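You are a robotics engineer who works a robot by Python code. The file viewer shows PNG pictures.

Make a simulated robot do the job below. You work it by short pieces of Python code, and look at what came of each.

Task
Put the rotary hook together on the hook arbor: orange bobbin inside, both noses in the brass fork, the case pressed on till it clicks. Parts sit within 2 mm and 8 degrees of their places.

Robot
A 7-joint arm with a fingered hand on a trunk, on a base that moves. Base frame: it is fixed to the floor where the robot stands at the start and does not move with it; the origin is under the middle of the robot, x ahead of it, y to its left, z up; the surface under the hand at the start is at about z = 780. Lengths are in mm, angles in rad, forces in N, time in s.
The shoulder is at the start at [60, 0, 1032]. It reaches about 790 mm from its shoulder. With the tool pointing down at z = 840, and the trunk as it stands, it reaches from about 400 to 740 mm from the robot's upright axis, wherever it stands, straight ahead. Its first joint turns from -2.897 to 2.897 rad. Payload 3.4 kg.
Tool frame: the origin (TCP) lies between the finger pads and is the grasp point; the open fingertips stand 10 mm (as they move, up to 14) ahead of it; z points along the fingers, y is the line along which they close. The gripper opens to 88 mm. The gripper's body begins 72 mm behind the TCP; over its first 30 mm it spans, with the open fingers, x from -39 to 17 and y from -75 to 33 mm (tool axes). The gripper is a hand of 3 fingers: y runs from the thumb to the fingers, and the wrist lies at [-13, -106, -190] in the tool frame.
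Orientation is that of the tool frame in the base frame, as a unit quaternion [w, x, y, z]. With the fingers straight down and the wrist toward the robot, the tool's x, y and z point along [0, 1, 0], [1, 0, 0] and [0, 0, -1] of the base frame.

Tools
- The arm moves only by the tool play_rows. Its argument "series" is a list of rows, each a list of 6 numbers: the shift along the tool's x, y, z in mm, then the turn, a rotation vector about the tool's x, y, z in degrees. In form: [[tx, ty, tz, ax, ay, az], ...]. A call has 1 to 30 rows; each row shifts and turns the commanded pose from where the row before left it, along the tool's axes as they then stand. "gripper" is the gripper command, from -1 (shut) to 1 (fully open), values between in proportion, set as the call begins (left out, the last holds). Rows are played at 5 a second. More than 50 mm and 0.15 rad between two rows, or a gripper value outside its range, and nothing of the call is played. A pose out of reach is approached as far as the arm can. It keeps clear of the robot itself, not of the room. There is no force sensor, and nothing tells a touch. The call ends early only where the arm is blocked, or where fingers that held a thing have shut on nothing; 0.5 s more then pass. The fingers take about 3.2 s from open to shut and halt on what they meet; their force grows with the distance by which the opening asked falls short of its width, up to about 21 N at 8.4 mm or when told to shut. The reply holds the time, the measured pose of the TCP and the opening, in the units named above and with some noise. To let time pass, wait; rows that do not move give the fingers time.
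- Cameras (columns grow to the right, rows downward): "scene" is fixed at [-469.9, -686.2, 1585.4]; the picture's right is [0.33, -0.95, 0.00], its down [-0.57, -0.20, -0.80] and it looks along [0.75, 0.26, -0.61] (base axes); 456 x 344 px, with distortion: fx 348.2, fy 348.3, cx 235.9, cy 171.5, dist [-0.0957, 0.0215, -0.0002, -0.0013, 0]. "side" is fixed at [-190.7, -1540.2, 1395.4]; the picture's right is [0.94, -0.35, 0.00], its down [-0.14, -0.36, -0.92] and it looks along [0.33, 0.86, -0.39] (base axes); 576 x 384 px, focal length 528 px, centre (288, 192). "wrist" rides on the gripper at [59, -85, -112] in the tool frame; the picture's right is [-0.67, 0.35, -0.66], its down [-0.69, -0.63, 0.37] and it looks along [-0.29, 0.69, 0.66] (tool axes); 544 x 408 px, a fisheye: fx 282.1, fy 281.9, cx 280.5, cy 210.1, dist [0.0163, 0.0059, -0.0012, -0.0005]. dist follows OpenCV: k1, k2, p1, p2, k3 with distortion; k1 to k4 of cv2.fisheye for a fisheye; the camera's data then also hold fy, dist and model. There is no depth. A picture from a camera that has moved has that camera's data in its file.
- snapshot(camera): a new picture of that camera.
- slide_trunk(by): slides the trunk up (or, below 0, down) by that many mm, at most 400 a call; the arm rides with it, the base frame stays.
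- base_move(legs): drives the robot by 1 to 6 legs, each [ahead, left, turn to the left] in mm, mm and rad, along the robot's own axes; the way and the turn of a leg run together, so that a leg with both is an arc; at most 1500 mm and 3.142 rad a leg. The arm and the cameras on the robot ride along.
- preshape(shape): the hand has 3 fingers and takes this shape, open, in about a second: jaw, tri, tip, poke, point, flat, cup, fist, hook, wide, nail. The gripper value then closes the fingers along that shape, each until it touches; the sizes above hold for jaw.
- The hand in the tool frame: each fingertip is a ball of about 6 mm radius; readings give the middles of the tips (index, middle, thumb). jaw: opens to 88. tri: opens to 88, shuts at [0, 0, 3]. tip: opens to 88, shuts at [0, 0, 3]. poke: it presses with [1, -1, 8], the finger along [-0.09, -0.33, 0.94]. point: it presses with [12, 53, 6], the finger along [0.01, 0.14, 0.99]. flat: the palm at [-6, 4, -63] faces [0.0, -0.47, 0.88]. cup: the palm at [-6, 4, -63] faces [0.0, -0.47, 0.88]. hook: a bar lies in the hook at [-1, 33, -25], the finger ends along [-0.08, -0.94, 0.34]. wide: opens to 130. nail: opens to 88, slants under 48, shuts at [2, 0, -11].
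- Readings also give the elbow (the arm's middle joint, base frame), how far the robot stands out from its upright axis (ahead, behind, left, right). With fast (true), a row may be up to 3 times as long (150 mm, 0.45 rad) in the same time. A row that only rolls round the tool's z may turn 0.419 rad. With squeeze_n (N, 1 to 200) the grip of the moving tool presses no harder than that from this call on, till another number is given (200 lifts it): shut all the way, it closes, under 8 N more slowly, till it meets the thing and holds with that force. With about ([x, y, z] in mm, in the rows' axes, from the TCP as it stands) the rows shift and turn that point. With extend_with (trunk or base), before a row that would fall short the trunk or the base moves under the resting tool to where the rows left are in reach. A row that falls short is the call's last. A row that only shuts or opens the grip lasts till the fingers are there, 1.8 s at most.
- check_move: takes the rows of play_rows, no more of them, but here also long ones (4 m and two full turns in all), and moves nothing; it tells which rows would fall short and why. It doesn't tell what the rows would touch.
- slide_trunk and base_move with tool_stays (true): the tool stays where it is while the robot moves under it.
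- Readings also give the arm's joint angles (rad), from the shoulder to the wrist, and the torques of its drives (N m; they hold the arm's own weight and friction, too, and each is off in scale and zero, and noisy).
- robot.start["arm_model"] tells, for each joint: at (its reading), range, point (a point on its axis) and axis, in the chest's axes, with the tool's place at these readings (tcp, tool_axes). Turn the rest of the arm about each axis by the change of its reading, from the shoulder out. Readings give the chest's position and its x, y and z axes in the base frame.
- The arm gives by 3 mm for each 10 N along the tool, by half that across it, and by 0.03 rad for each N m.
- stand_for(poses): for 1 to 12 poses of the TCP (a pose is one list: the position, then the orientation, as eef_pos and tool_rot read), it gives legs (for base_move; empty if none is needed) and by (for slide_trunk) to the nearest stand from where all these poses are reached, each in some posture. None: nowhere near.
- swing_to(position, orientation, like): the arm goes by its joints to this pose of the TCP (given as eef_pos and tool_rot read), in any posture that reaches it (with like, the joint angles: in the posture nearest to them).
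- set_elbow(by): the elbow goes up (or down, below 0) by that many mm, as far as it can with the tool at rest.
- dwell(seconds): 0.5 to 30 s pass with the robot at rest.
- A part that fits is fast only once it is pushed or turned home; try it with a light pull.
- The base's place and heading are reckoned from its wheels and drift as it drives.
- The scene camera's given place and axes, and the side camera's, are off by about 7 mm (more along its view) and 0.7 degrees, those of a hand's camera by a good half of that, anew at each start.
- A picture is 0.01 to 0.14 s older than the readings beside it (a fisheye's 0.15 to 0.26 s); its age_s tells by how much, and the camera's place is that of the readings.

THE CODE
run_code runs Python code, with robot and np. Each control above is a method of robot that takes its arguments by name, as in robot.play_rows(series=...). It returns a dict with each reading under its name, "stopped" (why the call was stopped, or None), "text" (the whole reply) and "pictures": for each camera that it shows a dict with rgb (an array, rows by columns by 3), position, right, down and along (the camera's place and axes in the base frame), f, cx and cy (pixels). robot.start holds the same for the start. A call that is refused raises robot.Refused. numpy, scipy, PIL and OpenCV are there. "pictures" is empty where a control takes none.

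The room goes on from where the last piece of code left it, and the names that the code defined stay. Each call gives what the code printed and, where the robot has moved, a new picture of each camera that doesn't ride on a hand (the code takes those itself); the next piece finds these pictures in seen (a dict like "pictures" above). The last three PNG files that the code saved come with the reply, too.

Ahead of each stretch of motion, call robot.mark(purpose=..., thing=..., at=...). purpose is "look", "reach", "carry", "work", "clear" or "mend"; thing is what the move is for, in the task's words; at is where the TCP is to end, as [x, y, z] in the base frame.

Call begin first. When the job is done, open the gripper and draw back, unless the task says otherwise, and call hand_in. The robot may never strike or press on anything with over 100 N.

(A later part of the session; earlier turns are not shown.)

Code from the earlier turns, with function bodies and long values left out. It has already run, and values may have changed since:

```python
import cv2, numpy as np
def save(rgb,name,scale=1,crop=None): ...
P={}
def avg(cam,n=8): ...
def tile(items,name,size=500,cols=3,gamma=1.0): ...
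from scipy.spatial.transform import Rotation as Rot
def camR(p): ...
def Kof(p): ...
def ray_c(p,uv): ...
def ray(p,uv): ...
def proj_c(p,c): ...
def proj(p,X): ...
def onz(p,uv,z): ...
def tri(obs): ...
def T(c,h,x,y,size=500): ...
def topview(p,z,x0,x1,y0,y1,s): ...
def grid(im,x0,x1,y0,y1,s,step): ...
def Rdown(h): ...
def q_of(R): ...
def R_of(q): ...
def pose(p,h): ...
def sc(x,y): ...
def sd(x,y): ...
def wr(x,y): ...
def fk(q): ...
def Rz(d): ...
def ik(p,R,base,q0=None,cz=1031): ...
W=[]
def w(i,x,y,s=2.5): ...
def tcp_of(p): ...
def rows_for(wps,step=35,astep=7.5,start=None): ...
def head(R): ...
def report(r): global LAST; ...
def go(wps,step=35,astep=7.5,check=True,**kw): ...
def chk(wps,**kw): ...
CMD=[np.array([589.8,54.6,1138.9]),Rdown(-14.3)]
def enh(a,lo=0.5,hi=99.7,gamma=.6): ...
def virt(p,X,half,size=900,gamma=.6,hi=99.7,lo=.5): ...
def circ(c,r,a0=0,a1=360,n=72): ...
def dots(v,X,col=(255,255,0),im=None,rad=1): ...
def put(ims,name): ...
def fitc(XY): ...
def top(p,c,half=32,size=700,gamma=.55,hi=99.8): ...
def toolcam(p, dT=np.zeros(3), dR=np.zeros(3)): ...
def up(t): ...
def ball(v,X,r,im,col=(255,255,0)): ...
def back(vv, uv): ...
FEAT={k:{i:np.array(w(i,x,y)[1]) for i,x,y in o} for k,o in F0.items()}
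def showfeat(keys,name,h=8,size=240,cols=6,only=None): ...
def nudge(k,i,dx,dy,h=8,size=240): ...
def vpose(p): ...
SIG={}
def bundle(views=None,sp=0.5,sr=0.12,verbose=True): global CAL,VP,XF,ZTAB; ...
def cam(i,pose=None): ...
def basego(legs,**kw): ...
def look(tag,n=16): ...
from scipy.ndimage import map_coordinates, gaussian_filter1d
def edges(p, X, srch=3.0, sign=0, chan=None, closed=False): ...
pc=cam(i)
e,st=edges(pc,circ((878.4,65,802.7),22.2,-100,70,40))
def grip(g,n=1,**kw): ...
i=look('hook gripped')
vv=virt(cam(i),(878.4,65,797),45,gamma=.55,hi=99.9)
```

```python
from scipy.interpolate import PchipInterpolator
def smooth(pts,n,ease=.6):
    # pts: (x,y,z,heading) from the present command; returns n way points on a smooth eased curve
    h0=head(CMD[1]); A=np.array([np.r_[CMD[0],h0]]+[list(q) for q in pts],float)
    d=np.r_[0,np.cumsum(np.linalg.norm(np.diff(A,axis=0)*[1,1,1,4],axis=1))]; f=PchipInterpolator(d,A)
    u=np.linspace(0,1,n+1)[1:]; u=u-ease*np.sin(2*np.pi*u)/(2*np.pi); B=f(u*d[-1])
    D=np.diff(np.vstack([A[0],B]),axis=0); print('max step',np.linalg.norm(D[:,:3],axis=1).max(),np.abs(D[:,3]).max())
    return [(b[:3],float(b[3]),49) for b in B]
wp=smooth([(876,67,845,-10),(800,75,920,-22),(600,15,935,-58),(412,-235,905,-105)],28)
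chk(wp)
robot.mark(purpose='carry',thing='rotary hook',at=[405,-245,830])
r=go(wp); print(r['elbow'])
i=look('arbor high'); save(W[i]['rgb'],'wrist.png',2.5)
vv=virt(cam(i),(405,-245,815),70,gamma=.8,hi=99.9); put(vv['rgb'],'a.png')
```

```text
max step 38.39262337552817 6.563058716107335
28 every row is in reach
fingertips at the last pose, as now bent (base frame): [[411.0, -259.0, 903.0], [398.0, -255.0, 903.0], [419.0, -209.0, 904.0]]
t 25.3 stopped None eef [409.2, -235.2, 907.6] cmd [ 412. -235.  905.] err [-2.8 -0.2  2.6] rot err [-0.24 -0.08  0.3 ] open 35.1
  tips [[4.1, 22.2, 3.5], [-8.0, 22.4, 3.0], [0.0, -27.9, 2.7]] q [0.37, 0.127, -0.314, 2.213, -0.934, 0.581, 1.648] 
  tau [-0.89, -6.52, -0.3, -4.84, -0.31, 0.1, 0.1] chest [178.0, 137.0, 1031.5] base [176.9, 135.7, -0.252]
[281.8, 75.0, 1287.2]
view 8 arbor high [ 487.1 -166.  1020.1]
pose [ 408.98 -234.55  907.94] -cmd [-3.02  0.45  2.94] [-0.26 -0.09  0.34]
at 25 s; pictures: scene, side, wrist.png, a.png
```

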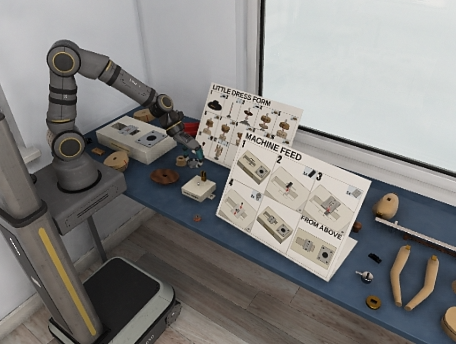

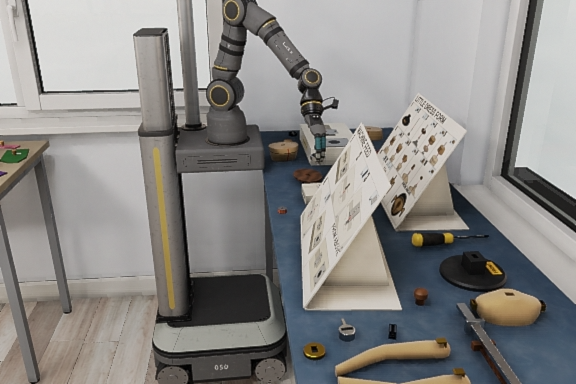

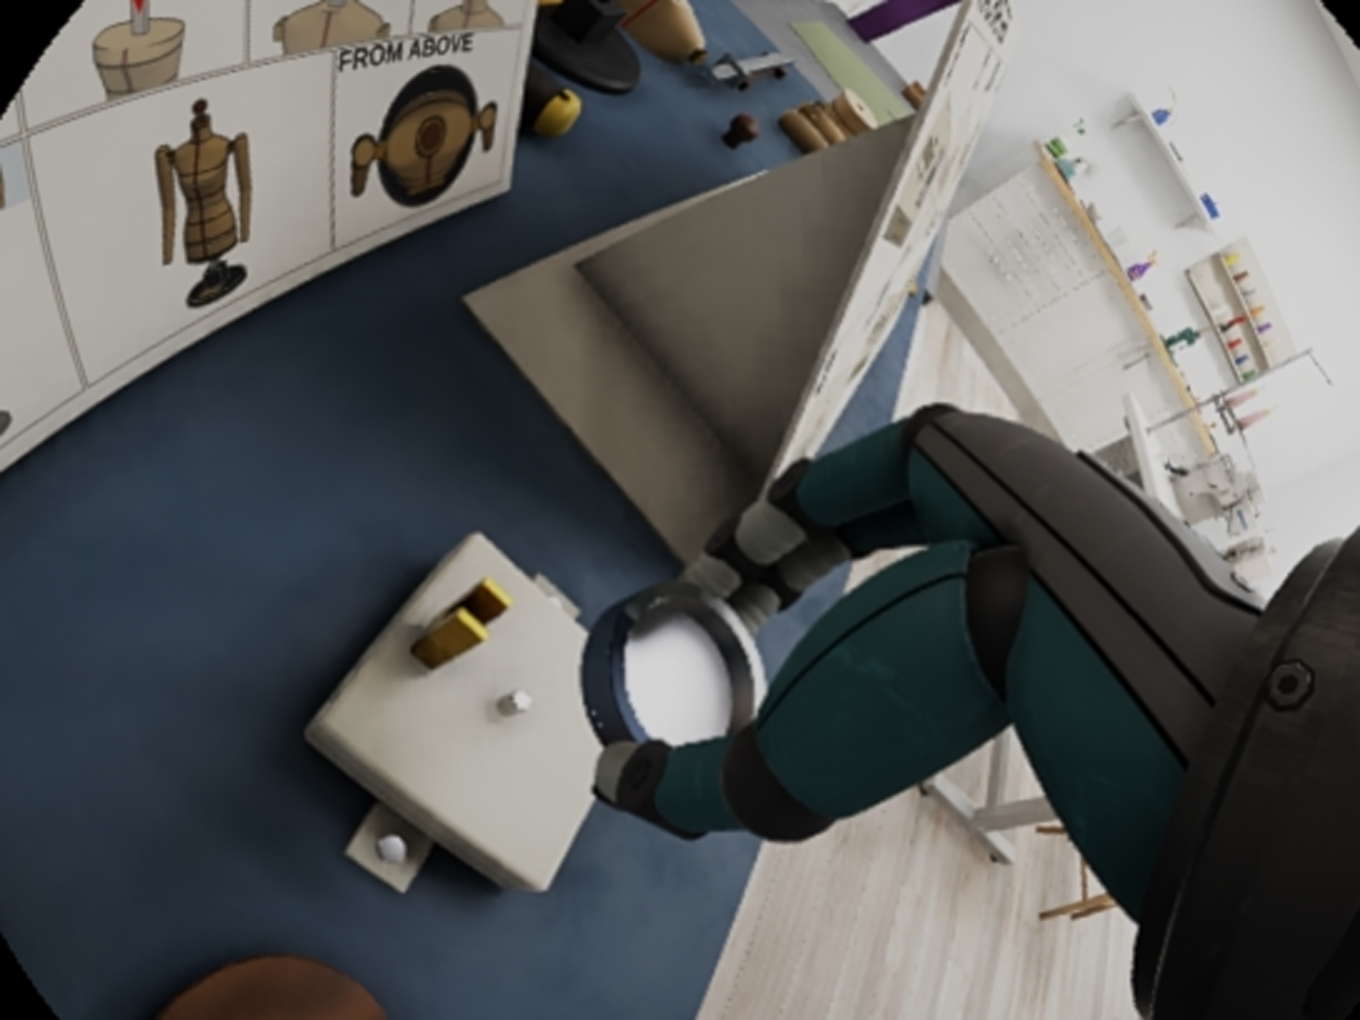

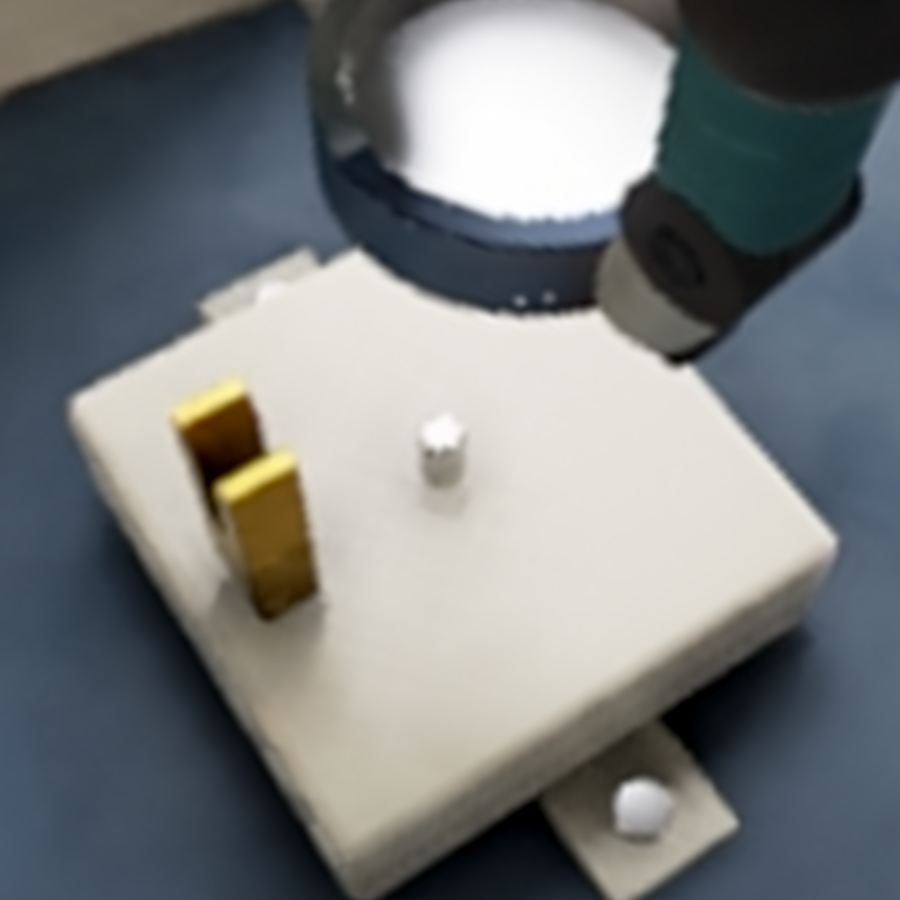

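```python
def tcam(i): return toolcam(W[i],*CAL)
ims=[]
for k in (7,8):
    vt=virt(tcam(k),(0,-2,0),32,750,gamma=.5,hi=99.); im=dots(vt,circ((-1,-2,3.3),21.7))
    for t in up(W[k]['tips']): ball(vt,t,5.7,im,(255,0,0))
    ims.append(im)
put(ims,'a.png')
vp=virt(cam(8),(405,-245,815),14,700,gamma=1.5); vf=virt(cam(8),(437,-253,828),26,700,gamma=.8); put([vp['rgb'],vf['rgb']],'b.png')
S=avg('scene'); D=avg('side')
tile([(S,(198,170),30),(D,(316,165),30)],'c.png',size=700,cols=2,gamma=.7)
```

```text
at 25 s; pictures: a.png, b.png, c.png
```

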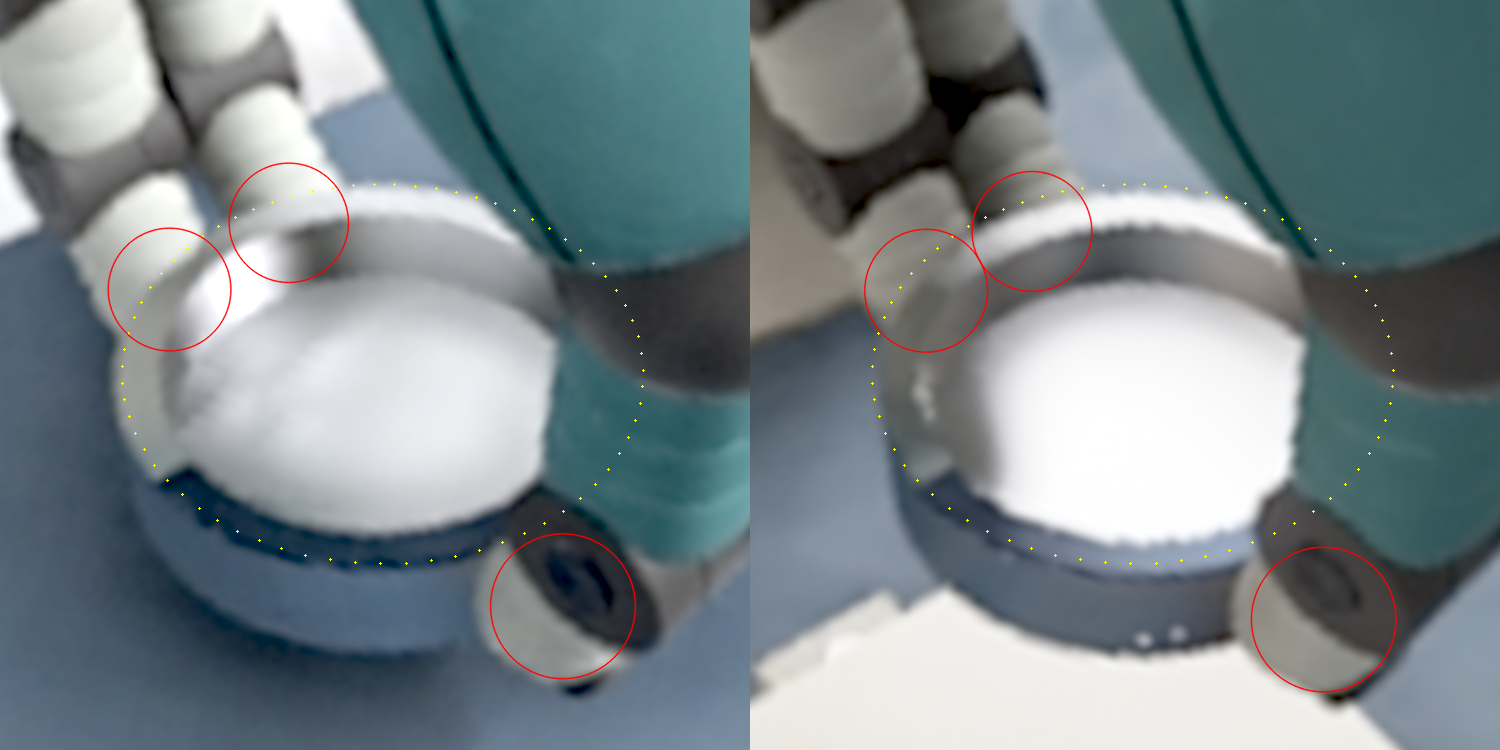

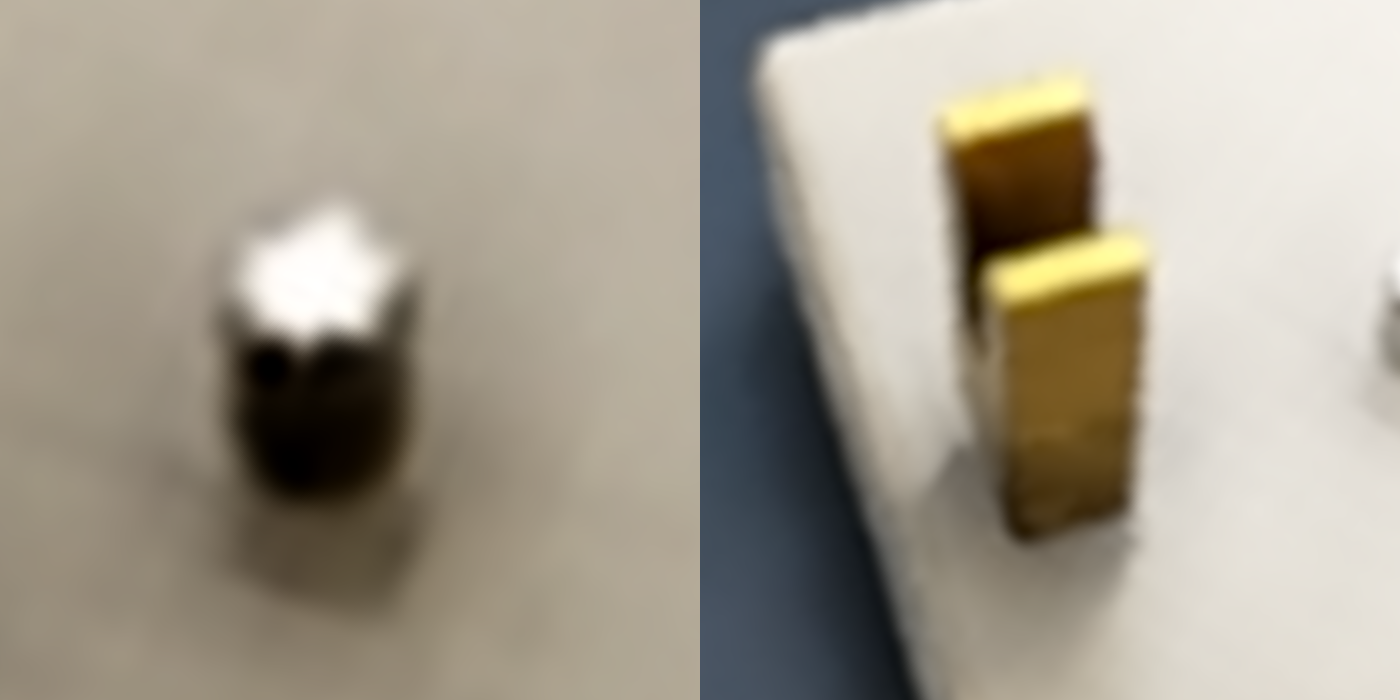

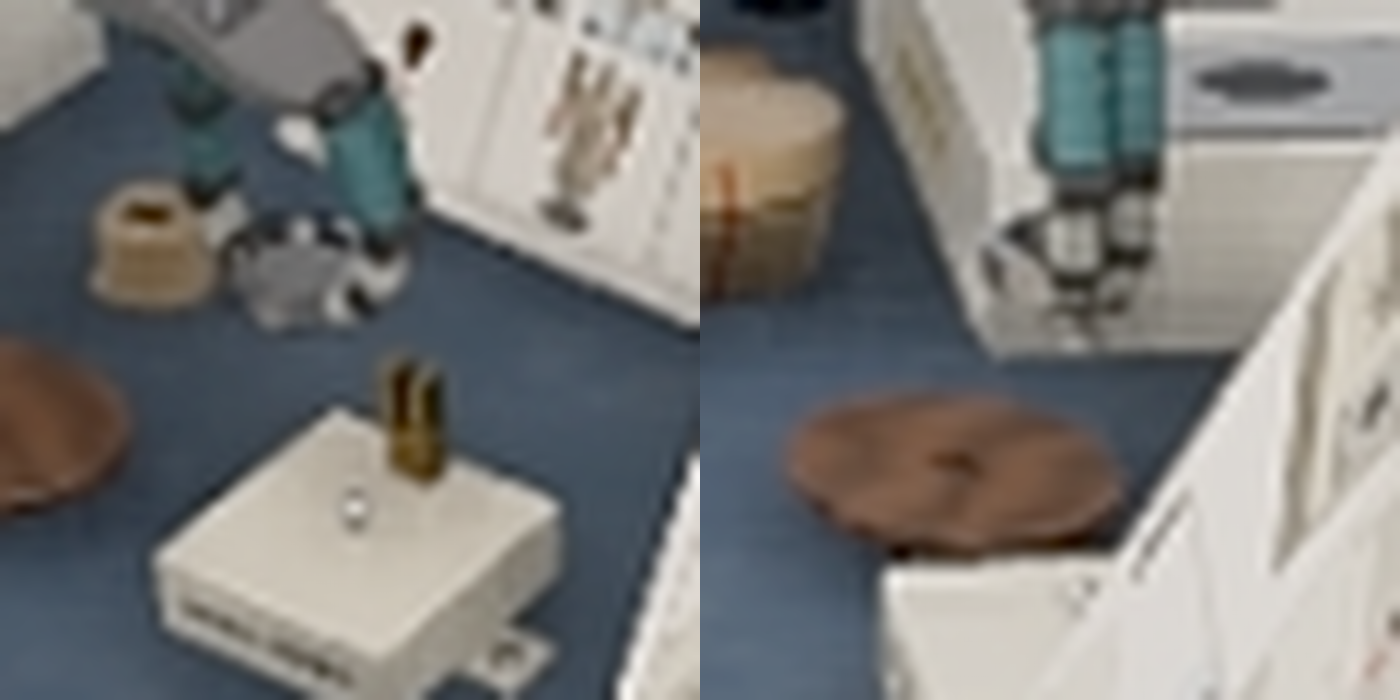

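```python
for z in (812,815,818): print(onz(vp,[(320,285)],z),onz(vp,[(318,418)],z-10))
CMD[0]=vpose(W[8])[0]; CMD[1]=Rot.from_rotvec([-.15,-.05,.2],degrees=True).as_matrix()@CMD[1]
r=go([((406.5,-248.5,862),-105)],step=8)
i=look('arbor mid'); save(W[i]['rgb'],'wrist.png',2.5)
vp2=virt(cam(i),(405,-245,815),14,700,gamma=1.5); vf2=virt(cam(i),(437,-253,828),26,700,gamma=.8); put([vp2['rgb'],vf2['rgb']],'b.png')
```

```text
[[ 402.32 -249.04  812.  ]] [[ 402.99 -248.61  802.  ]]
[[ 403.58 -247.89  815.  ]] [[ 404.18 -247.52  805.  ]]
[[ 404.84 -246.74  818.  ]] [[ 405.37 -246.43  808.  ]]
t 27.2 stopped None eef [409.7, -248.0, 859.4] cmd [ 406.5 -248.5  862. ] err [ 3.2  0.5 -2.6] rot err [ 0.03  0.23 -0.06] open 35.2
  tips [[4.1, 22.2, 3.5], [-9.3, 22.7, 3.5], [0.0, -27.9, 2.7]] q [0.367, 0.309, -0.356, 2.183, -1.038, 0.454, 1.805] 
  tau [-0.78, -7.46, -1.05, -4.84, -0.28, 0.03, 0.11] chest [178.1, 136.9, 1031.5] base [176.9, 135.7, -0.252]
view 9 arbor mid [ 488.9 -182.3  972. ]
pose [ 409.77 -248.65  859.77] -cmd [ 3.27 -0.15 -2.23] [0.03 0.18 0.06]
at 27 s; pictures: scene, side, wrist.png, b.png
```

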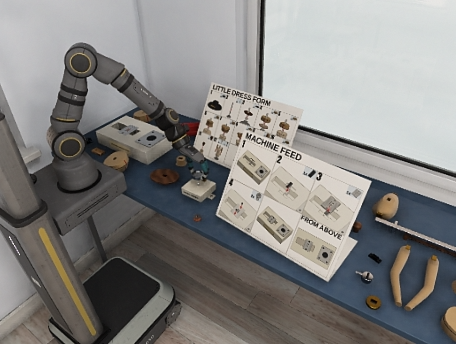

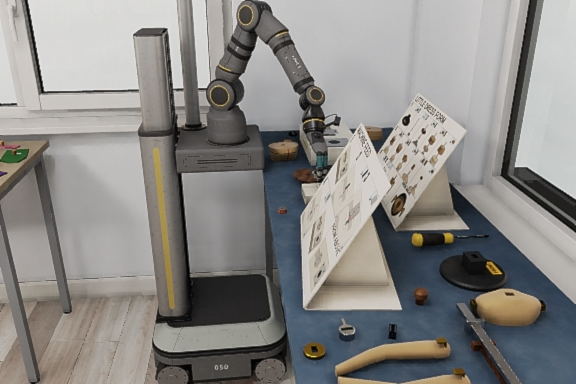

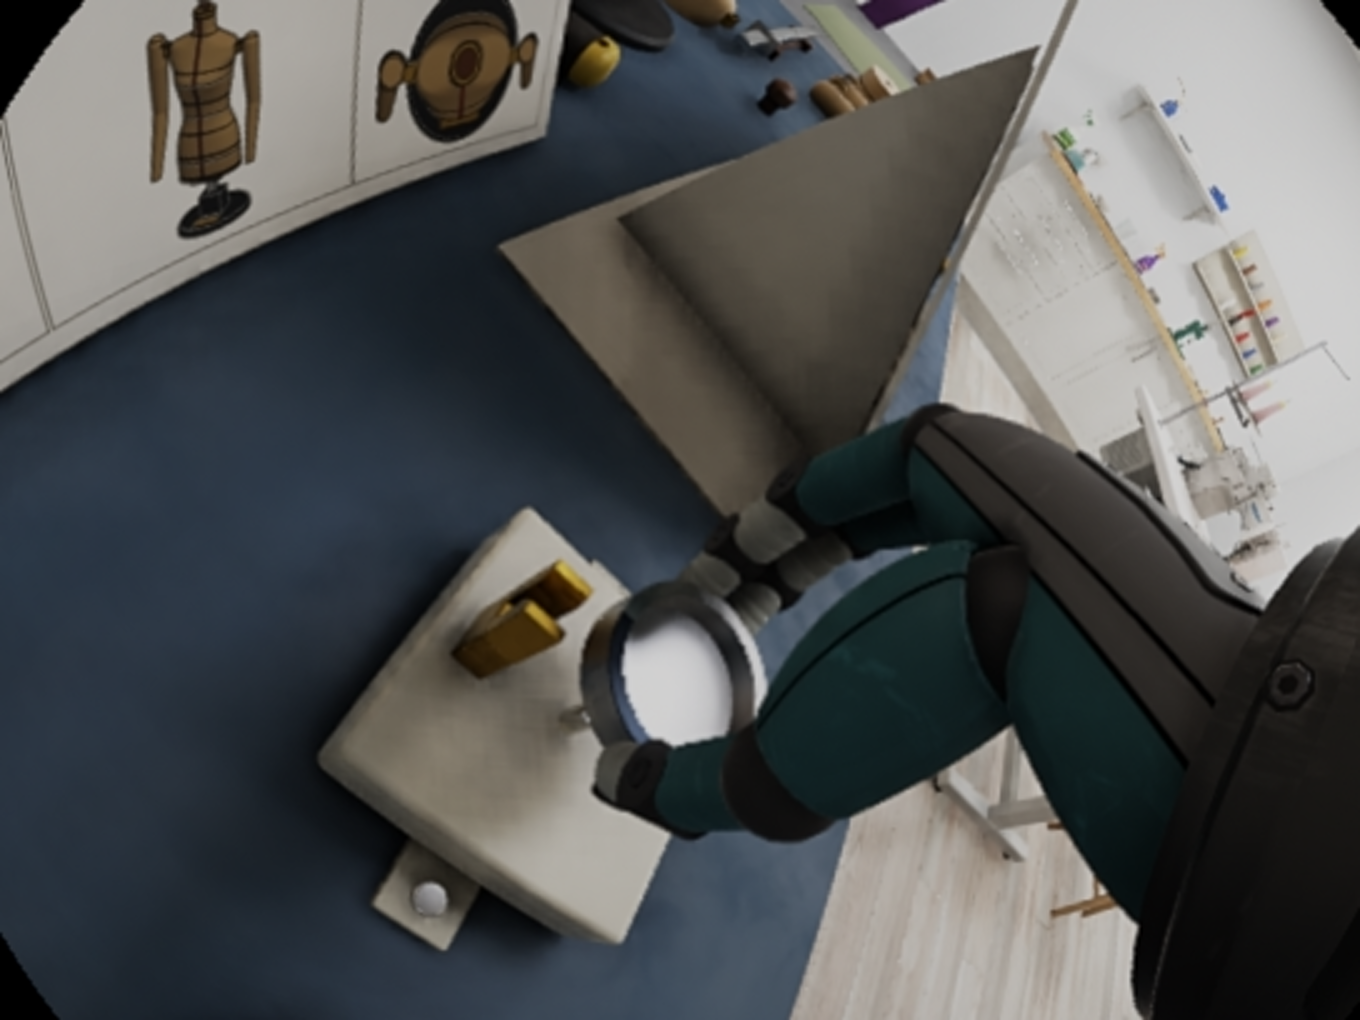

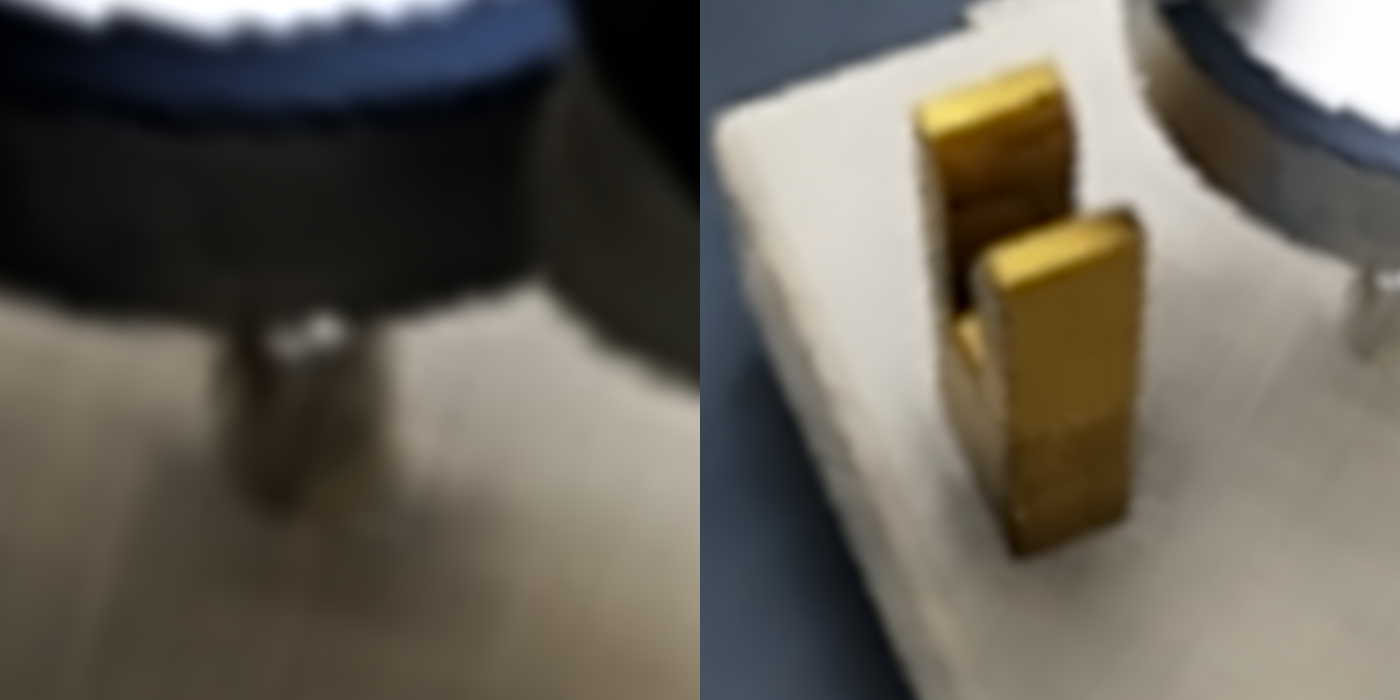

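```python
CMD[0]=np.array([409.5,-248.95,859.06]); CMD[1]=Rdown(-104.9)
p=dict(P['wrist']); p.update(tag='start',eef=np.array(robot.start['eef_pos']),q=robot.start['tool_rot'],tips=robot.start['fingertips'],stand=2); W.append(p); print(len(W)-1)
for p in W: p['stand']={0:1,1:0,2:2}[p['stand']]
STAND=0
F1={'screw':[(8,391,847),(9,430,898),(10,548,1002)],
'tabA':[(8,345,851),(9,372,903),(10,530,1000)],
'tabB':[(8,404,892),(9,445,950)],
'cbase':[(8,462,299),(9,497,247)],
'csup':[(8,575,266),(9,617,218)],
'dcorner':[(8,511,190),(9,546,135)],
'dline1':[(8,85,387),(9,50,330)],
'dline2':[(8,333,248),(9,353,184)],
'hole1':[(10,454,517),(0,358,678)],'hole2':[(10,505,594),(0,437,746)],'hole3':[(10,360,573),(0,274,784)],'hole4':[(10,418,657),(0,364,854)],
'neck':[(10,549,795),(0,537,921)],'hip':[(10,173,699),(0,136,980)],
'dhead':[(8,200,107),(10,830,884)],
'blue1':[(8,1209,206),(9,1219,198)],'green1':[(8,1056,148),(9,1063,138)],'leg':[(8,1039,916),(9,1051,914)]}
for k,o in F1.items(): FEAT[k]={i:np.array(w(i,x,y)[1]) for i,x,y in o}
FEAT['tcorner'][10]=np.array(w(10,461,164)[1]); FEAT['tcorner'][5]=np.array(w(5,149,2)[1])
for k in ['tcorner','stripeT','slotA']: FEAT[k][4]=proj(cam(4),XF[k])[0]
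for k in ['bedL','bedR','plateA','plateB']: FEAT[k][10]=proj(cam(10),XF[k])[0]
showfeat(F1,'a.png',size=200,cols=7)
showfeat(['tcorner','stripeT','slotA','bedL','bedR','plateA','plateB'],'b.png',only=(4,5,10),size=200,cols=7)
```

```text
10
at 27 s; pictures: a.png, b.png
```

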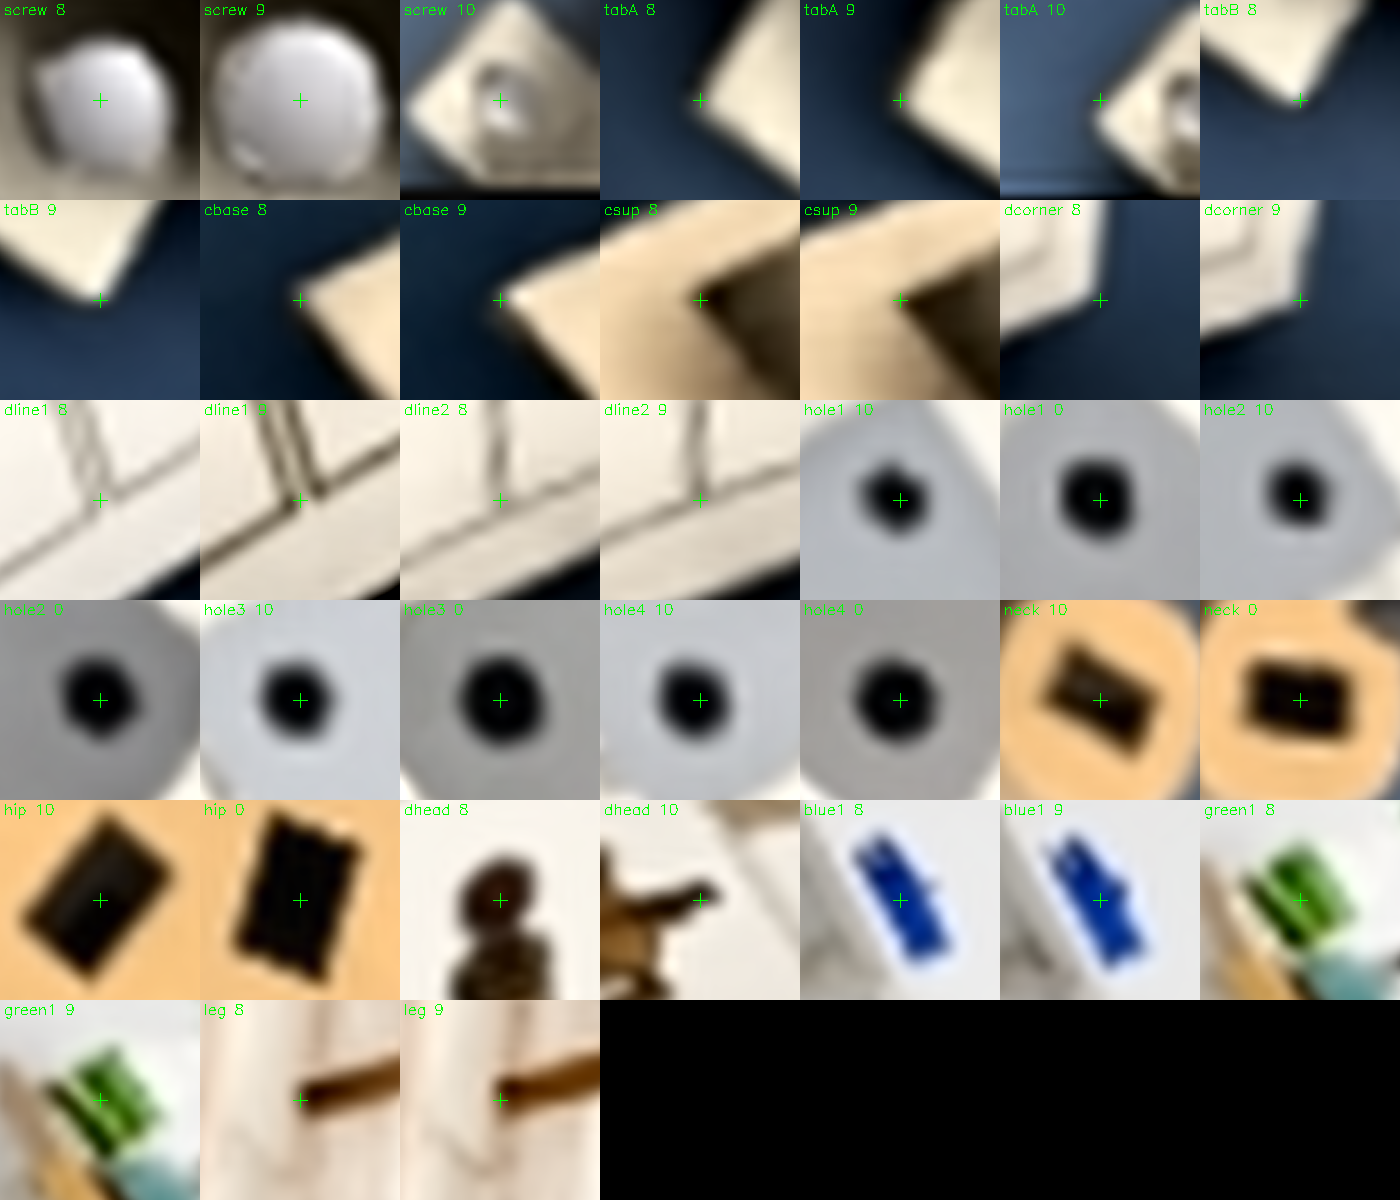

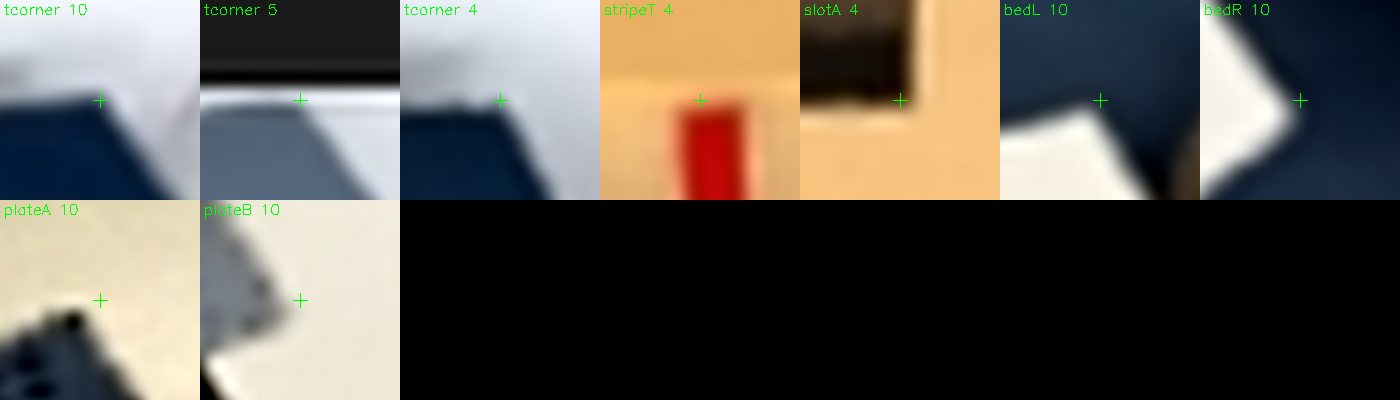

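```python
for a in [('screw',8,5,8),('screw',9,0,3),('screw',10,4,0),('tabA',8,-5,6),('tabA',9,-2,3),('tabA',10,-8,20),('tabB',8,-2,10),('tabB',9,-4,9),('cbase',8,-6,-6),('cbase',9,-2,-7),('csup',8,-10,-3),('csup',9,-4,-4),('dcorner',8,-7,-2),('dcorner',9,-3,2),('dline1',8,5,3),('dline1',9,5,2),('dline2',8,-2,10),('dline2',9,-2,-2),
 ('hole1',10,-5,-1),('hole1',0,-2,-1),('hole2',10,-1,-5),('hole2',0,-1,-2),('hole3',10,-3,0),('hole3',0,2,1),('hole4',10,-5,1),('hole4',0,-3,1),('neck',10,1,1),('neck',0,-3,0),('hip',10,-2,-2),('hip',0,-3,-1),('dhead',8,-3,-3),('dhead',10,2,-4),('blue1',8,1,0),('blue1',9,-3,3),('green1',8,-1,-2),('green1',9,5,3),('leg',8,0,0),('leg',9,-2,-3),
 ('tcorner',10,0,-6),('tcorner',5,2,3),('tcorner',4,4,5),('stripeT',4,11,4),('slotA',4,14,11),('bedL',10,-9,6),('bedR',10,-2,18),('plateA',10,-20,8),('plateB',10,-9,20)]: nudge(*a,size=200)
SIG.update(screw=.7,dhead=.6)
def addv(k,i,vv,uv): FEAT.setdefault(k,{})[i]=back(vv,uv)[0]
addv('fk_b1',8,vf,(319,545)); addv('fk_b1',9,vf2,(317,561))
addv('fk_b2',8,vf,(430,514)); addv('fk_b2',9,vf2,(430,521))
addv('fk_t1',8,vf,(297,307)); addv('fk_t1',9,vf2,(297,287))
addv('fk_t2',8,vf,(450,267)); addv('fk_t2',9,vf2,(447,240))
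addv('fk_t3',8,vf,(236,111)); addv('fk_t3',9,vf2,(214,101))
addv('fk_t4',8,vf,(385,70)); addv('fk_t4',9,vf2,(356,60))
bundle(sp=.4,sr=.1)
```

```text
dT [ 1.85  2.82 -0.29] dR [0.1  0.15 0.15] ztab 777.7422210985591 sd [0.61 0.55 0.66 0.12 0.12 0.17 1.88] cost 55.86061751439142 stands [[ 0.93 -2.28  0.16]
 [ 5.37 -0.62  0.09]]
 view 0 [ 0.18 -0.27  0.04 -0.13 -0.05 -0.06]
 view 1 [-0.31  0.44 -0.11  0.02  0.02  0.02]
 view 2 [ 0.6  -0.41  0.14 -0.01  0.03 -0.16]
 view 3 [-0.41  0.23 -0.18 -0.01  0.06  0.15]
 view 4 [ 0.08 -0.05  0.02 -0.01 -0.   -0.01]
 view 5 [ 0.1   0.2   0.37  0.14 -0.06 -0.  ]
 view 8 [ 0.08 -0.12  0.22 -0.    0.    0.04]
 view 9 [-0.32 -0.01 -0.14 -0.02  0.01 -0.04]
 view 10 [ 0.03 -0.   -0.32 -0.03  0.04  0.  ]
  tip  {0: (-0.2, -0.4), 1: (-0.4, -0.7), 2: (0.8, 0.3), 3: (-0.9, -0.4), 4: (0.2, -0.7), 5: (-0.2, -0.4)}
  tcorner [1011.84  335.33  777.73] {0: (0.1, 0.1), 2: (-0.1, 0.4), 3: (-0.4, -0.1), 10: (0.2, 0.2), 5: (-0.0, -0.5), 4: (0.0, 0.1)}
  stripeT [824.64 210.94 815.34] {0: (0.0, 0.5), 1: (-0.3, 0.1), 2: (0.4, 0.0), 3: (0.1, -0.1), 4: (0.1, 0.2)}
  slotA [847.82 230.58 816.31] {1: (0.2, -0.1), 2: (0.0, 0.1), 3: (-0.2, 0.1), 4: (-0.1, -0.2)}
  bedL [752.82 276.62 839.88] {0: (-0.0, 0.0), 2: (0.2, -0.0), 10: (-0.3, 0.3)}
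  bedR [671.01 -27.12 842.07] {0: (0.1, -0.1), 1: (0.0, 0.0), 10: (-0.1, 0.1)}
  plateA [682.45 204.87 840.6 ] {0: (-0.3, -0.3), 2: (-0.0, -0.0), 10: (0.3, 0.4)}
  plateB [667.73 150.8  840.62] {0: (0.1, 0.0), 2: (-0.0, 0.0), 10: (-0.1, -0.2)}
  hook0 [791.55  95.23 803.97] {0: (0.4, -0.1), 1: (-0.1, 0.1)}
  screw [ 423.13 -190.67  791.18] {8: (-0.7, -0.5), 9: (0.2, 0.5), 10: (-0.0, 1.6)}
  tabA [ 430.01 -185.1   763.91] {8: (0.7, 0.5), 9: (-0.1, -0.4), 10: (0.1, -6.3)}
  tabB [ 409.71 -178.04  776.42] {8: (-0.2, 0.1), 9: (0.2, -0.1)}
  cbase [ 486.48 -423.47  779.74] {8: (0.0, 0.0), 9: (-0.0, -0.0)}
  csup [ 447.   -491.58  784.5 ] {8: (-0.2, -0.3), 9: (0.2, 0.2)}
  dcorner [ 501.15 -517.31  782.05] {8: (-0.1, -0.1), 9: (0.1, 0.1)}
  dline1 [ 585.9  -278.    786.13] {8: (-0.0, 0.0), 9: (0.0, -0.0)}
  dline2 [ 546.29 -392.69  789.38] {8: (0.2, 0.1), 9: (-0.2, -0.1)}
  hole1 [645.48  68.3  846.78] {10: (0.0, 0.0), 0: (-0.0, -0.0)}
  hole2 [629.6    8.84 846.87] {10: (0.0, 0.0), 0: (-0.0, 0.0)}
  hole3 [568.67  88.79 847.17] {10: (-0.1, -0.0), 0: (0.1, 0.0)}
  hole4 [552.79  29.3  847.71] {10: (-0.1, -0.0), 0: (0.1, -0.0)}
  neck [ 551.22 -106.85  808.34] {10: (0.1, 0.0), 0: (-0.1, 0.0)}
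  hip [438.66 122.28 834.12] {10: (-0.1, -0.0), 0: (0.1, -0.0)}
  dhead [ 628.9  -389.57  818.36] {8: (0.1, -0.1), 10: (-0.3, -0.1)}
  blue1 [-1418.1  -2897.82  1413.16] {8: (0.0, 0.0), 9: (-0.0, -0.0)}
  green1 [ -994.37 -3276.12   964.48] {8: (0.0, 0.0), 9: (-0.0, -0.0)}
  leg [-1600.76  -462.17   108.53] {8: (0.0, -0.1), 9: (-0.0, 0.1)}
  fk_b1 [ 441.78 -251.02  802.64] {8: (0.0, -0.2), 9: (-0.0, 0.2)}
  fk_b2 [ 434.01 -246.26  808.04] {8: (-0.0, 0.2), 9: (0.0, -0.1)}
  fk_t1 [ 443.74 -249.44  848.34] {8: (0.0, -0.2), 9: (-0.0, 0.1)}
  fk_t2 [ 432.3  -247.97  844.92] {8: (0.0, -0.0), 9: (-0.0, 0.0)}
  fk_t3 [ 439.83 -263.57  850.39] {8: (-0.0, -0.1), 9: (0.0, 0.1)}
  fk_t4 [ 427.37 -264.02  844.54] {8: (-0.0, -0.0), 9: (0.0, 0.0)}
at 27 s; pictures: none, as the robot has not moved
```

```python
FEAT['tabB'][10]=FEAT['tabA'].pop(10); FEAT['tabA'][10]=FEAT['screw'][10]+np.array([12-4,-107])*16/200
bundle(sp=.4,sr=.1,verbose=False)
def planeimg(p,O,U,V,ur,vr,s):
    u=np.arange(ur[0],ur[1],1/s); v_=np.arange(vr[0],vr[1],1/s); A,B=np.meshgrid(u,v_)
    X=O+A.reshape(-1,1)*U+B.reshape(-1,1)*V; uv=proj(p,X).astype(np.float32).reshape(A.shape+(2,))
    return cv2.remap(p['f32'].astype(np.float32),uv[...,0],uv[...,1],cv2.INTER_CUBIC),uv
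O=XF['dline1']; U=XF['dcorner']-O; U[2]=0; U/=np.linalg.norm(U); nh=np.array([-U[1],U[0],0]); V=-(nh*np.cos(np.radians(60))+np.array([0,0,np.sin(np.radians(60))]))
PI={i:planeimg(cam(i,VP[i]),O,U,V,(-170,270),(-170,20),2.5) for i in (8,9,10,0)}
put(np.vstack([enh(PI[i][0],gamma=1) for i in PI]),'a.png')
```

```text
dT [ 2.69  2.36 -1.15] dR [0.15 0.13 0.35] ztab 778.5352082656653 sd [0.57 0.48 0.59 0.12 0.12 0.17 1.79] cost 19.51837204835045 stands [[-0.1  -0.15 -0.  ]
 [ 3.39  2.43 -0.11]]
at 27 s; pictures: a.png
```

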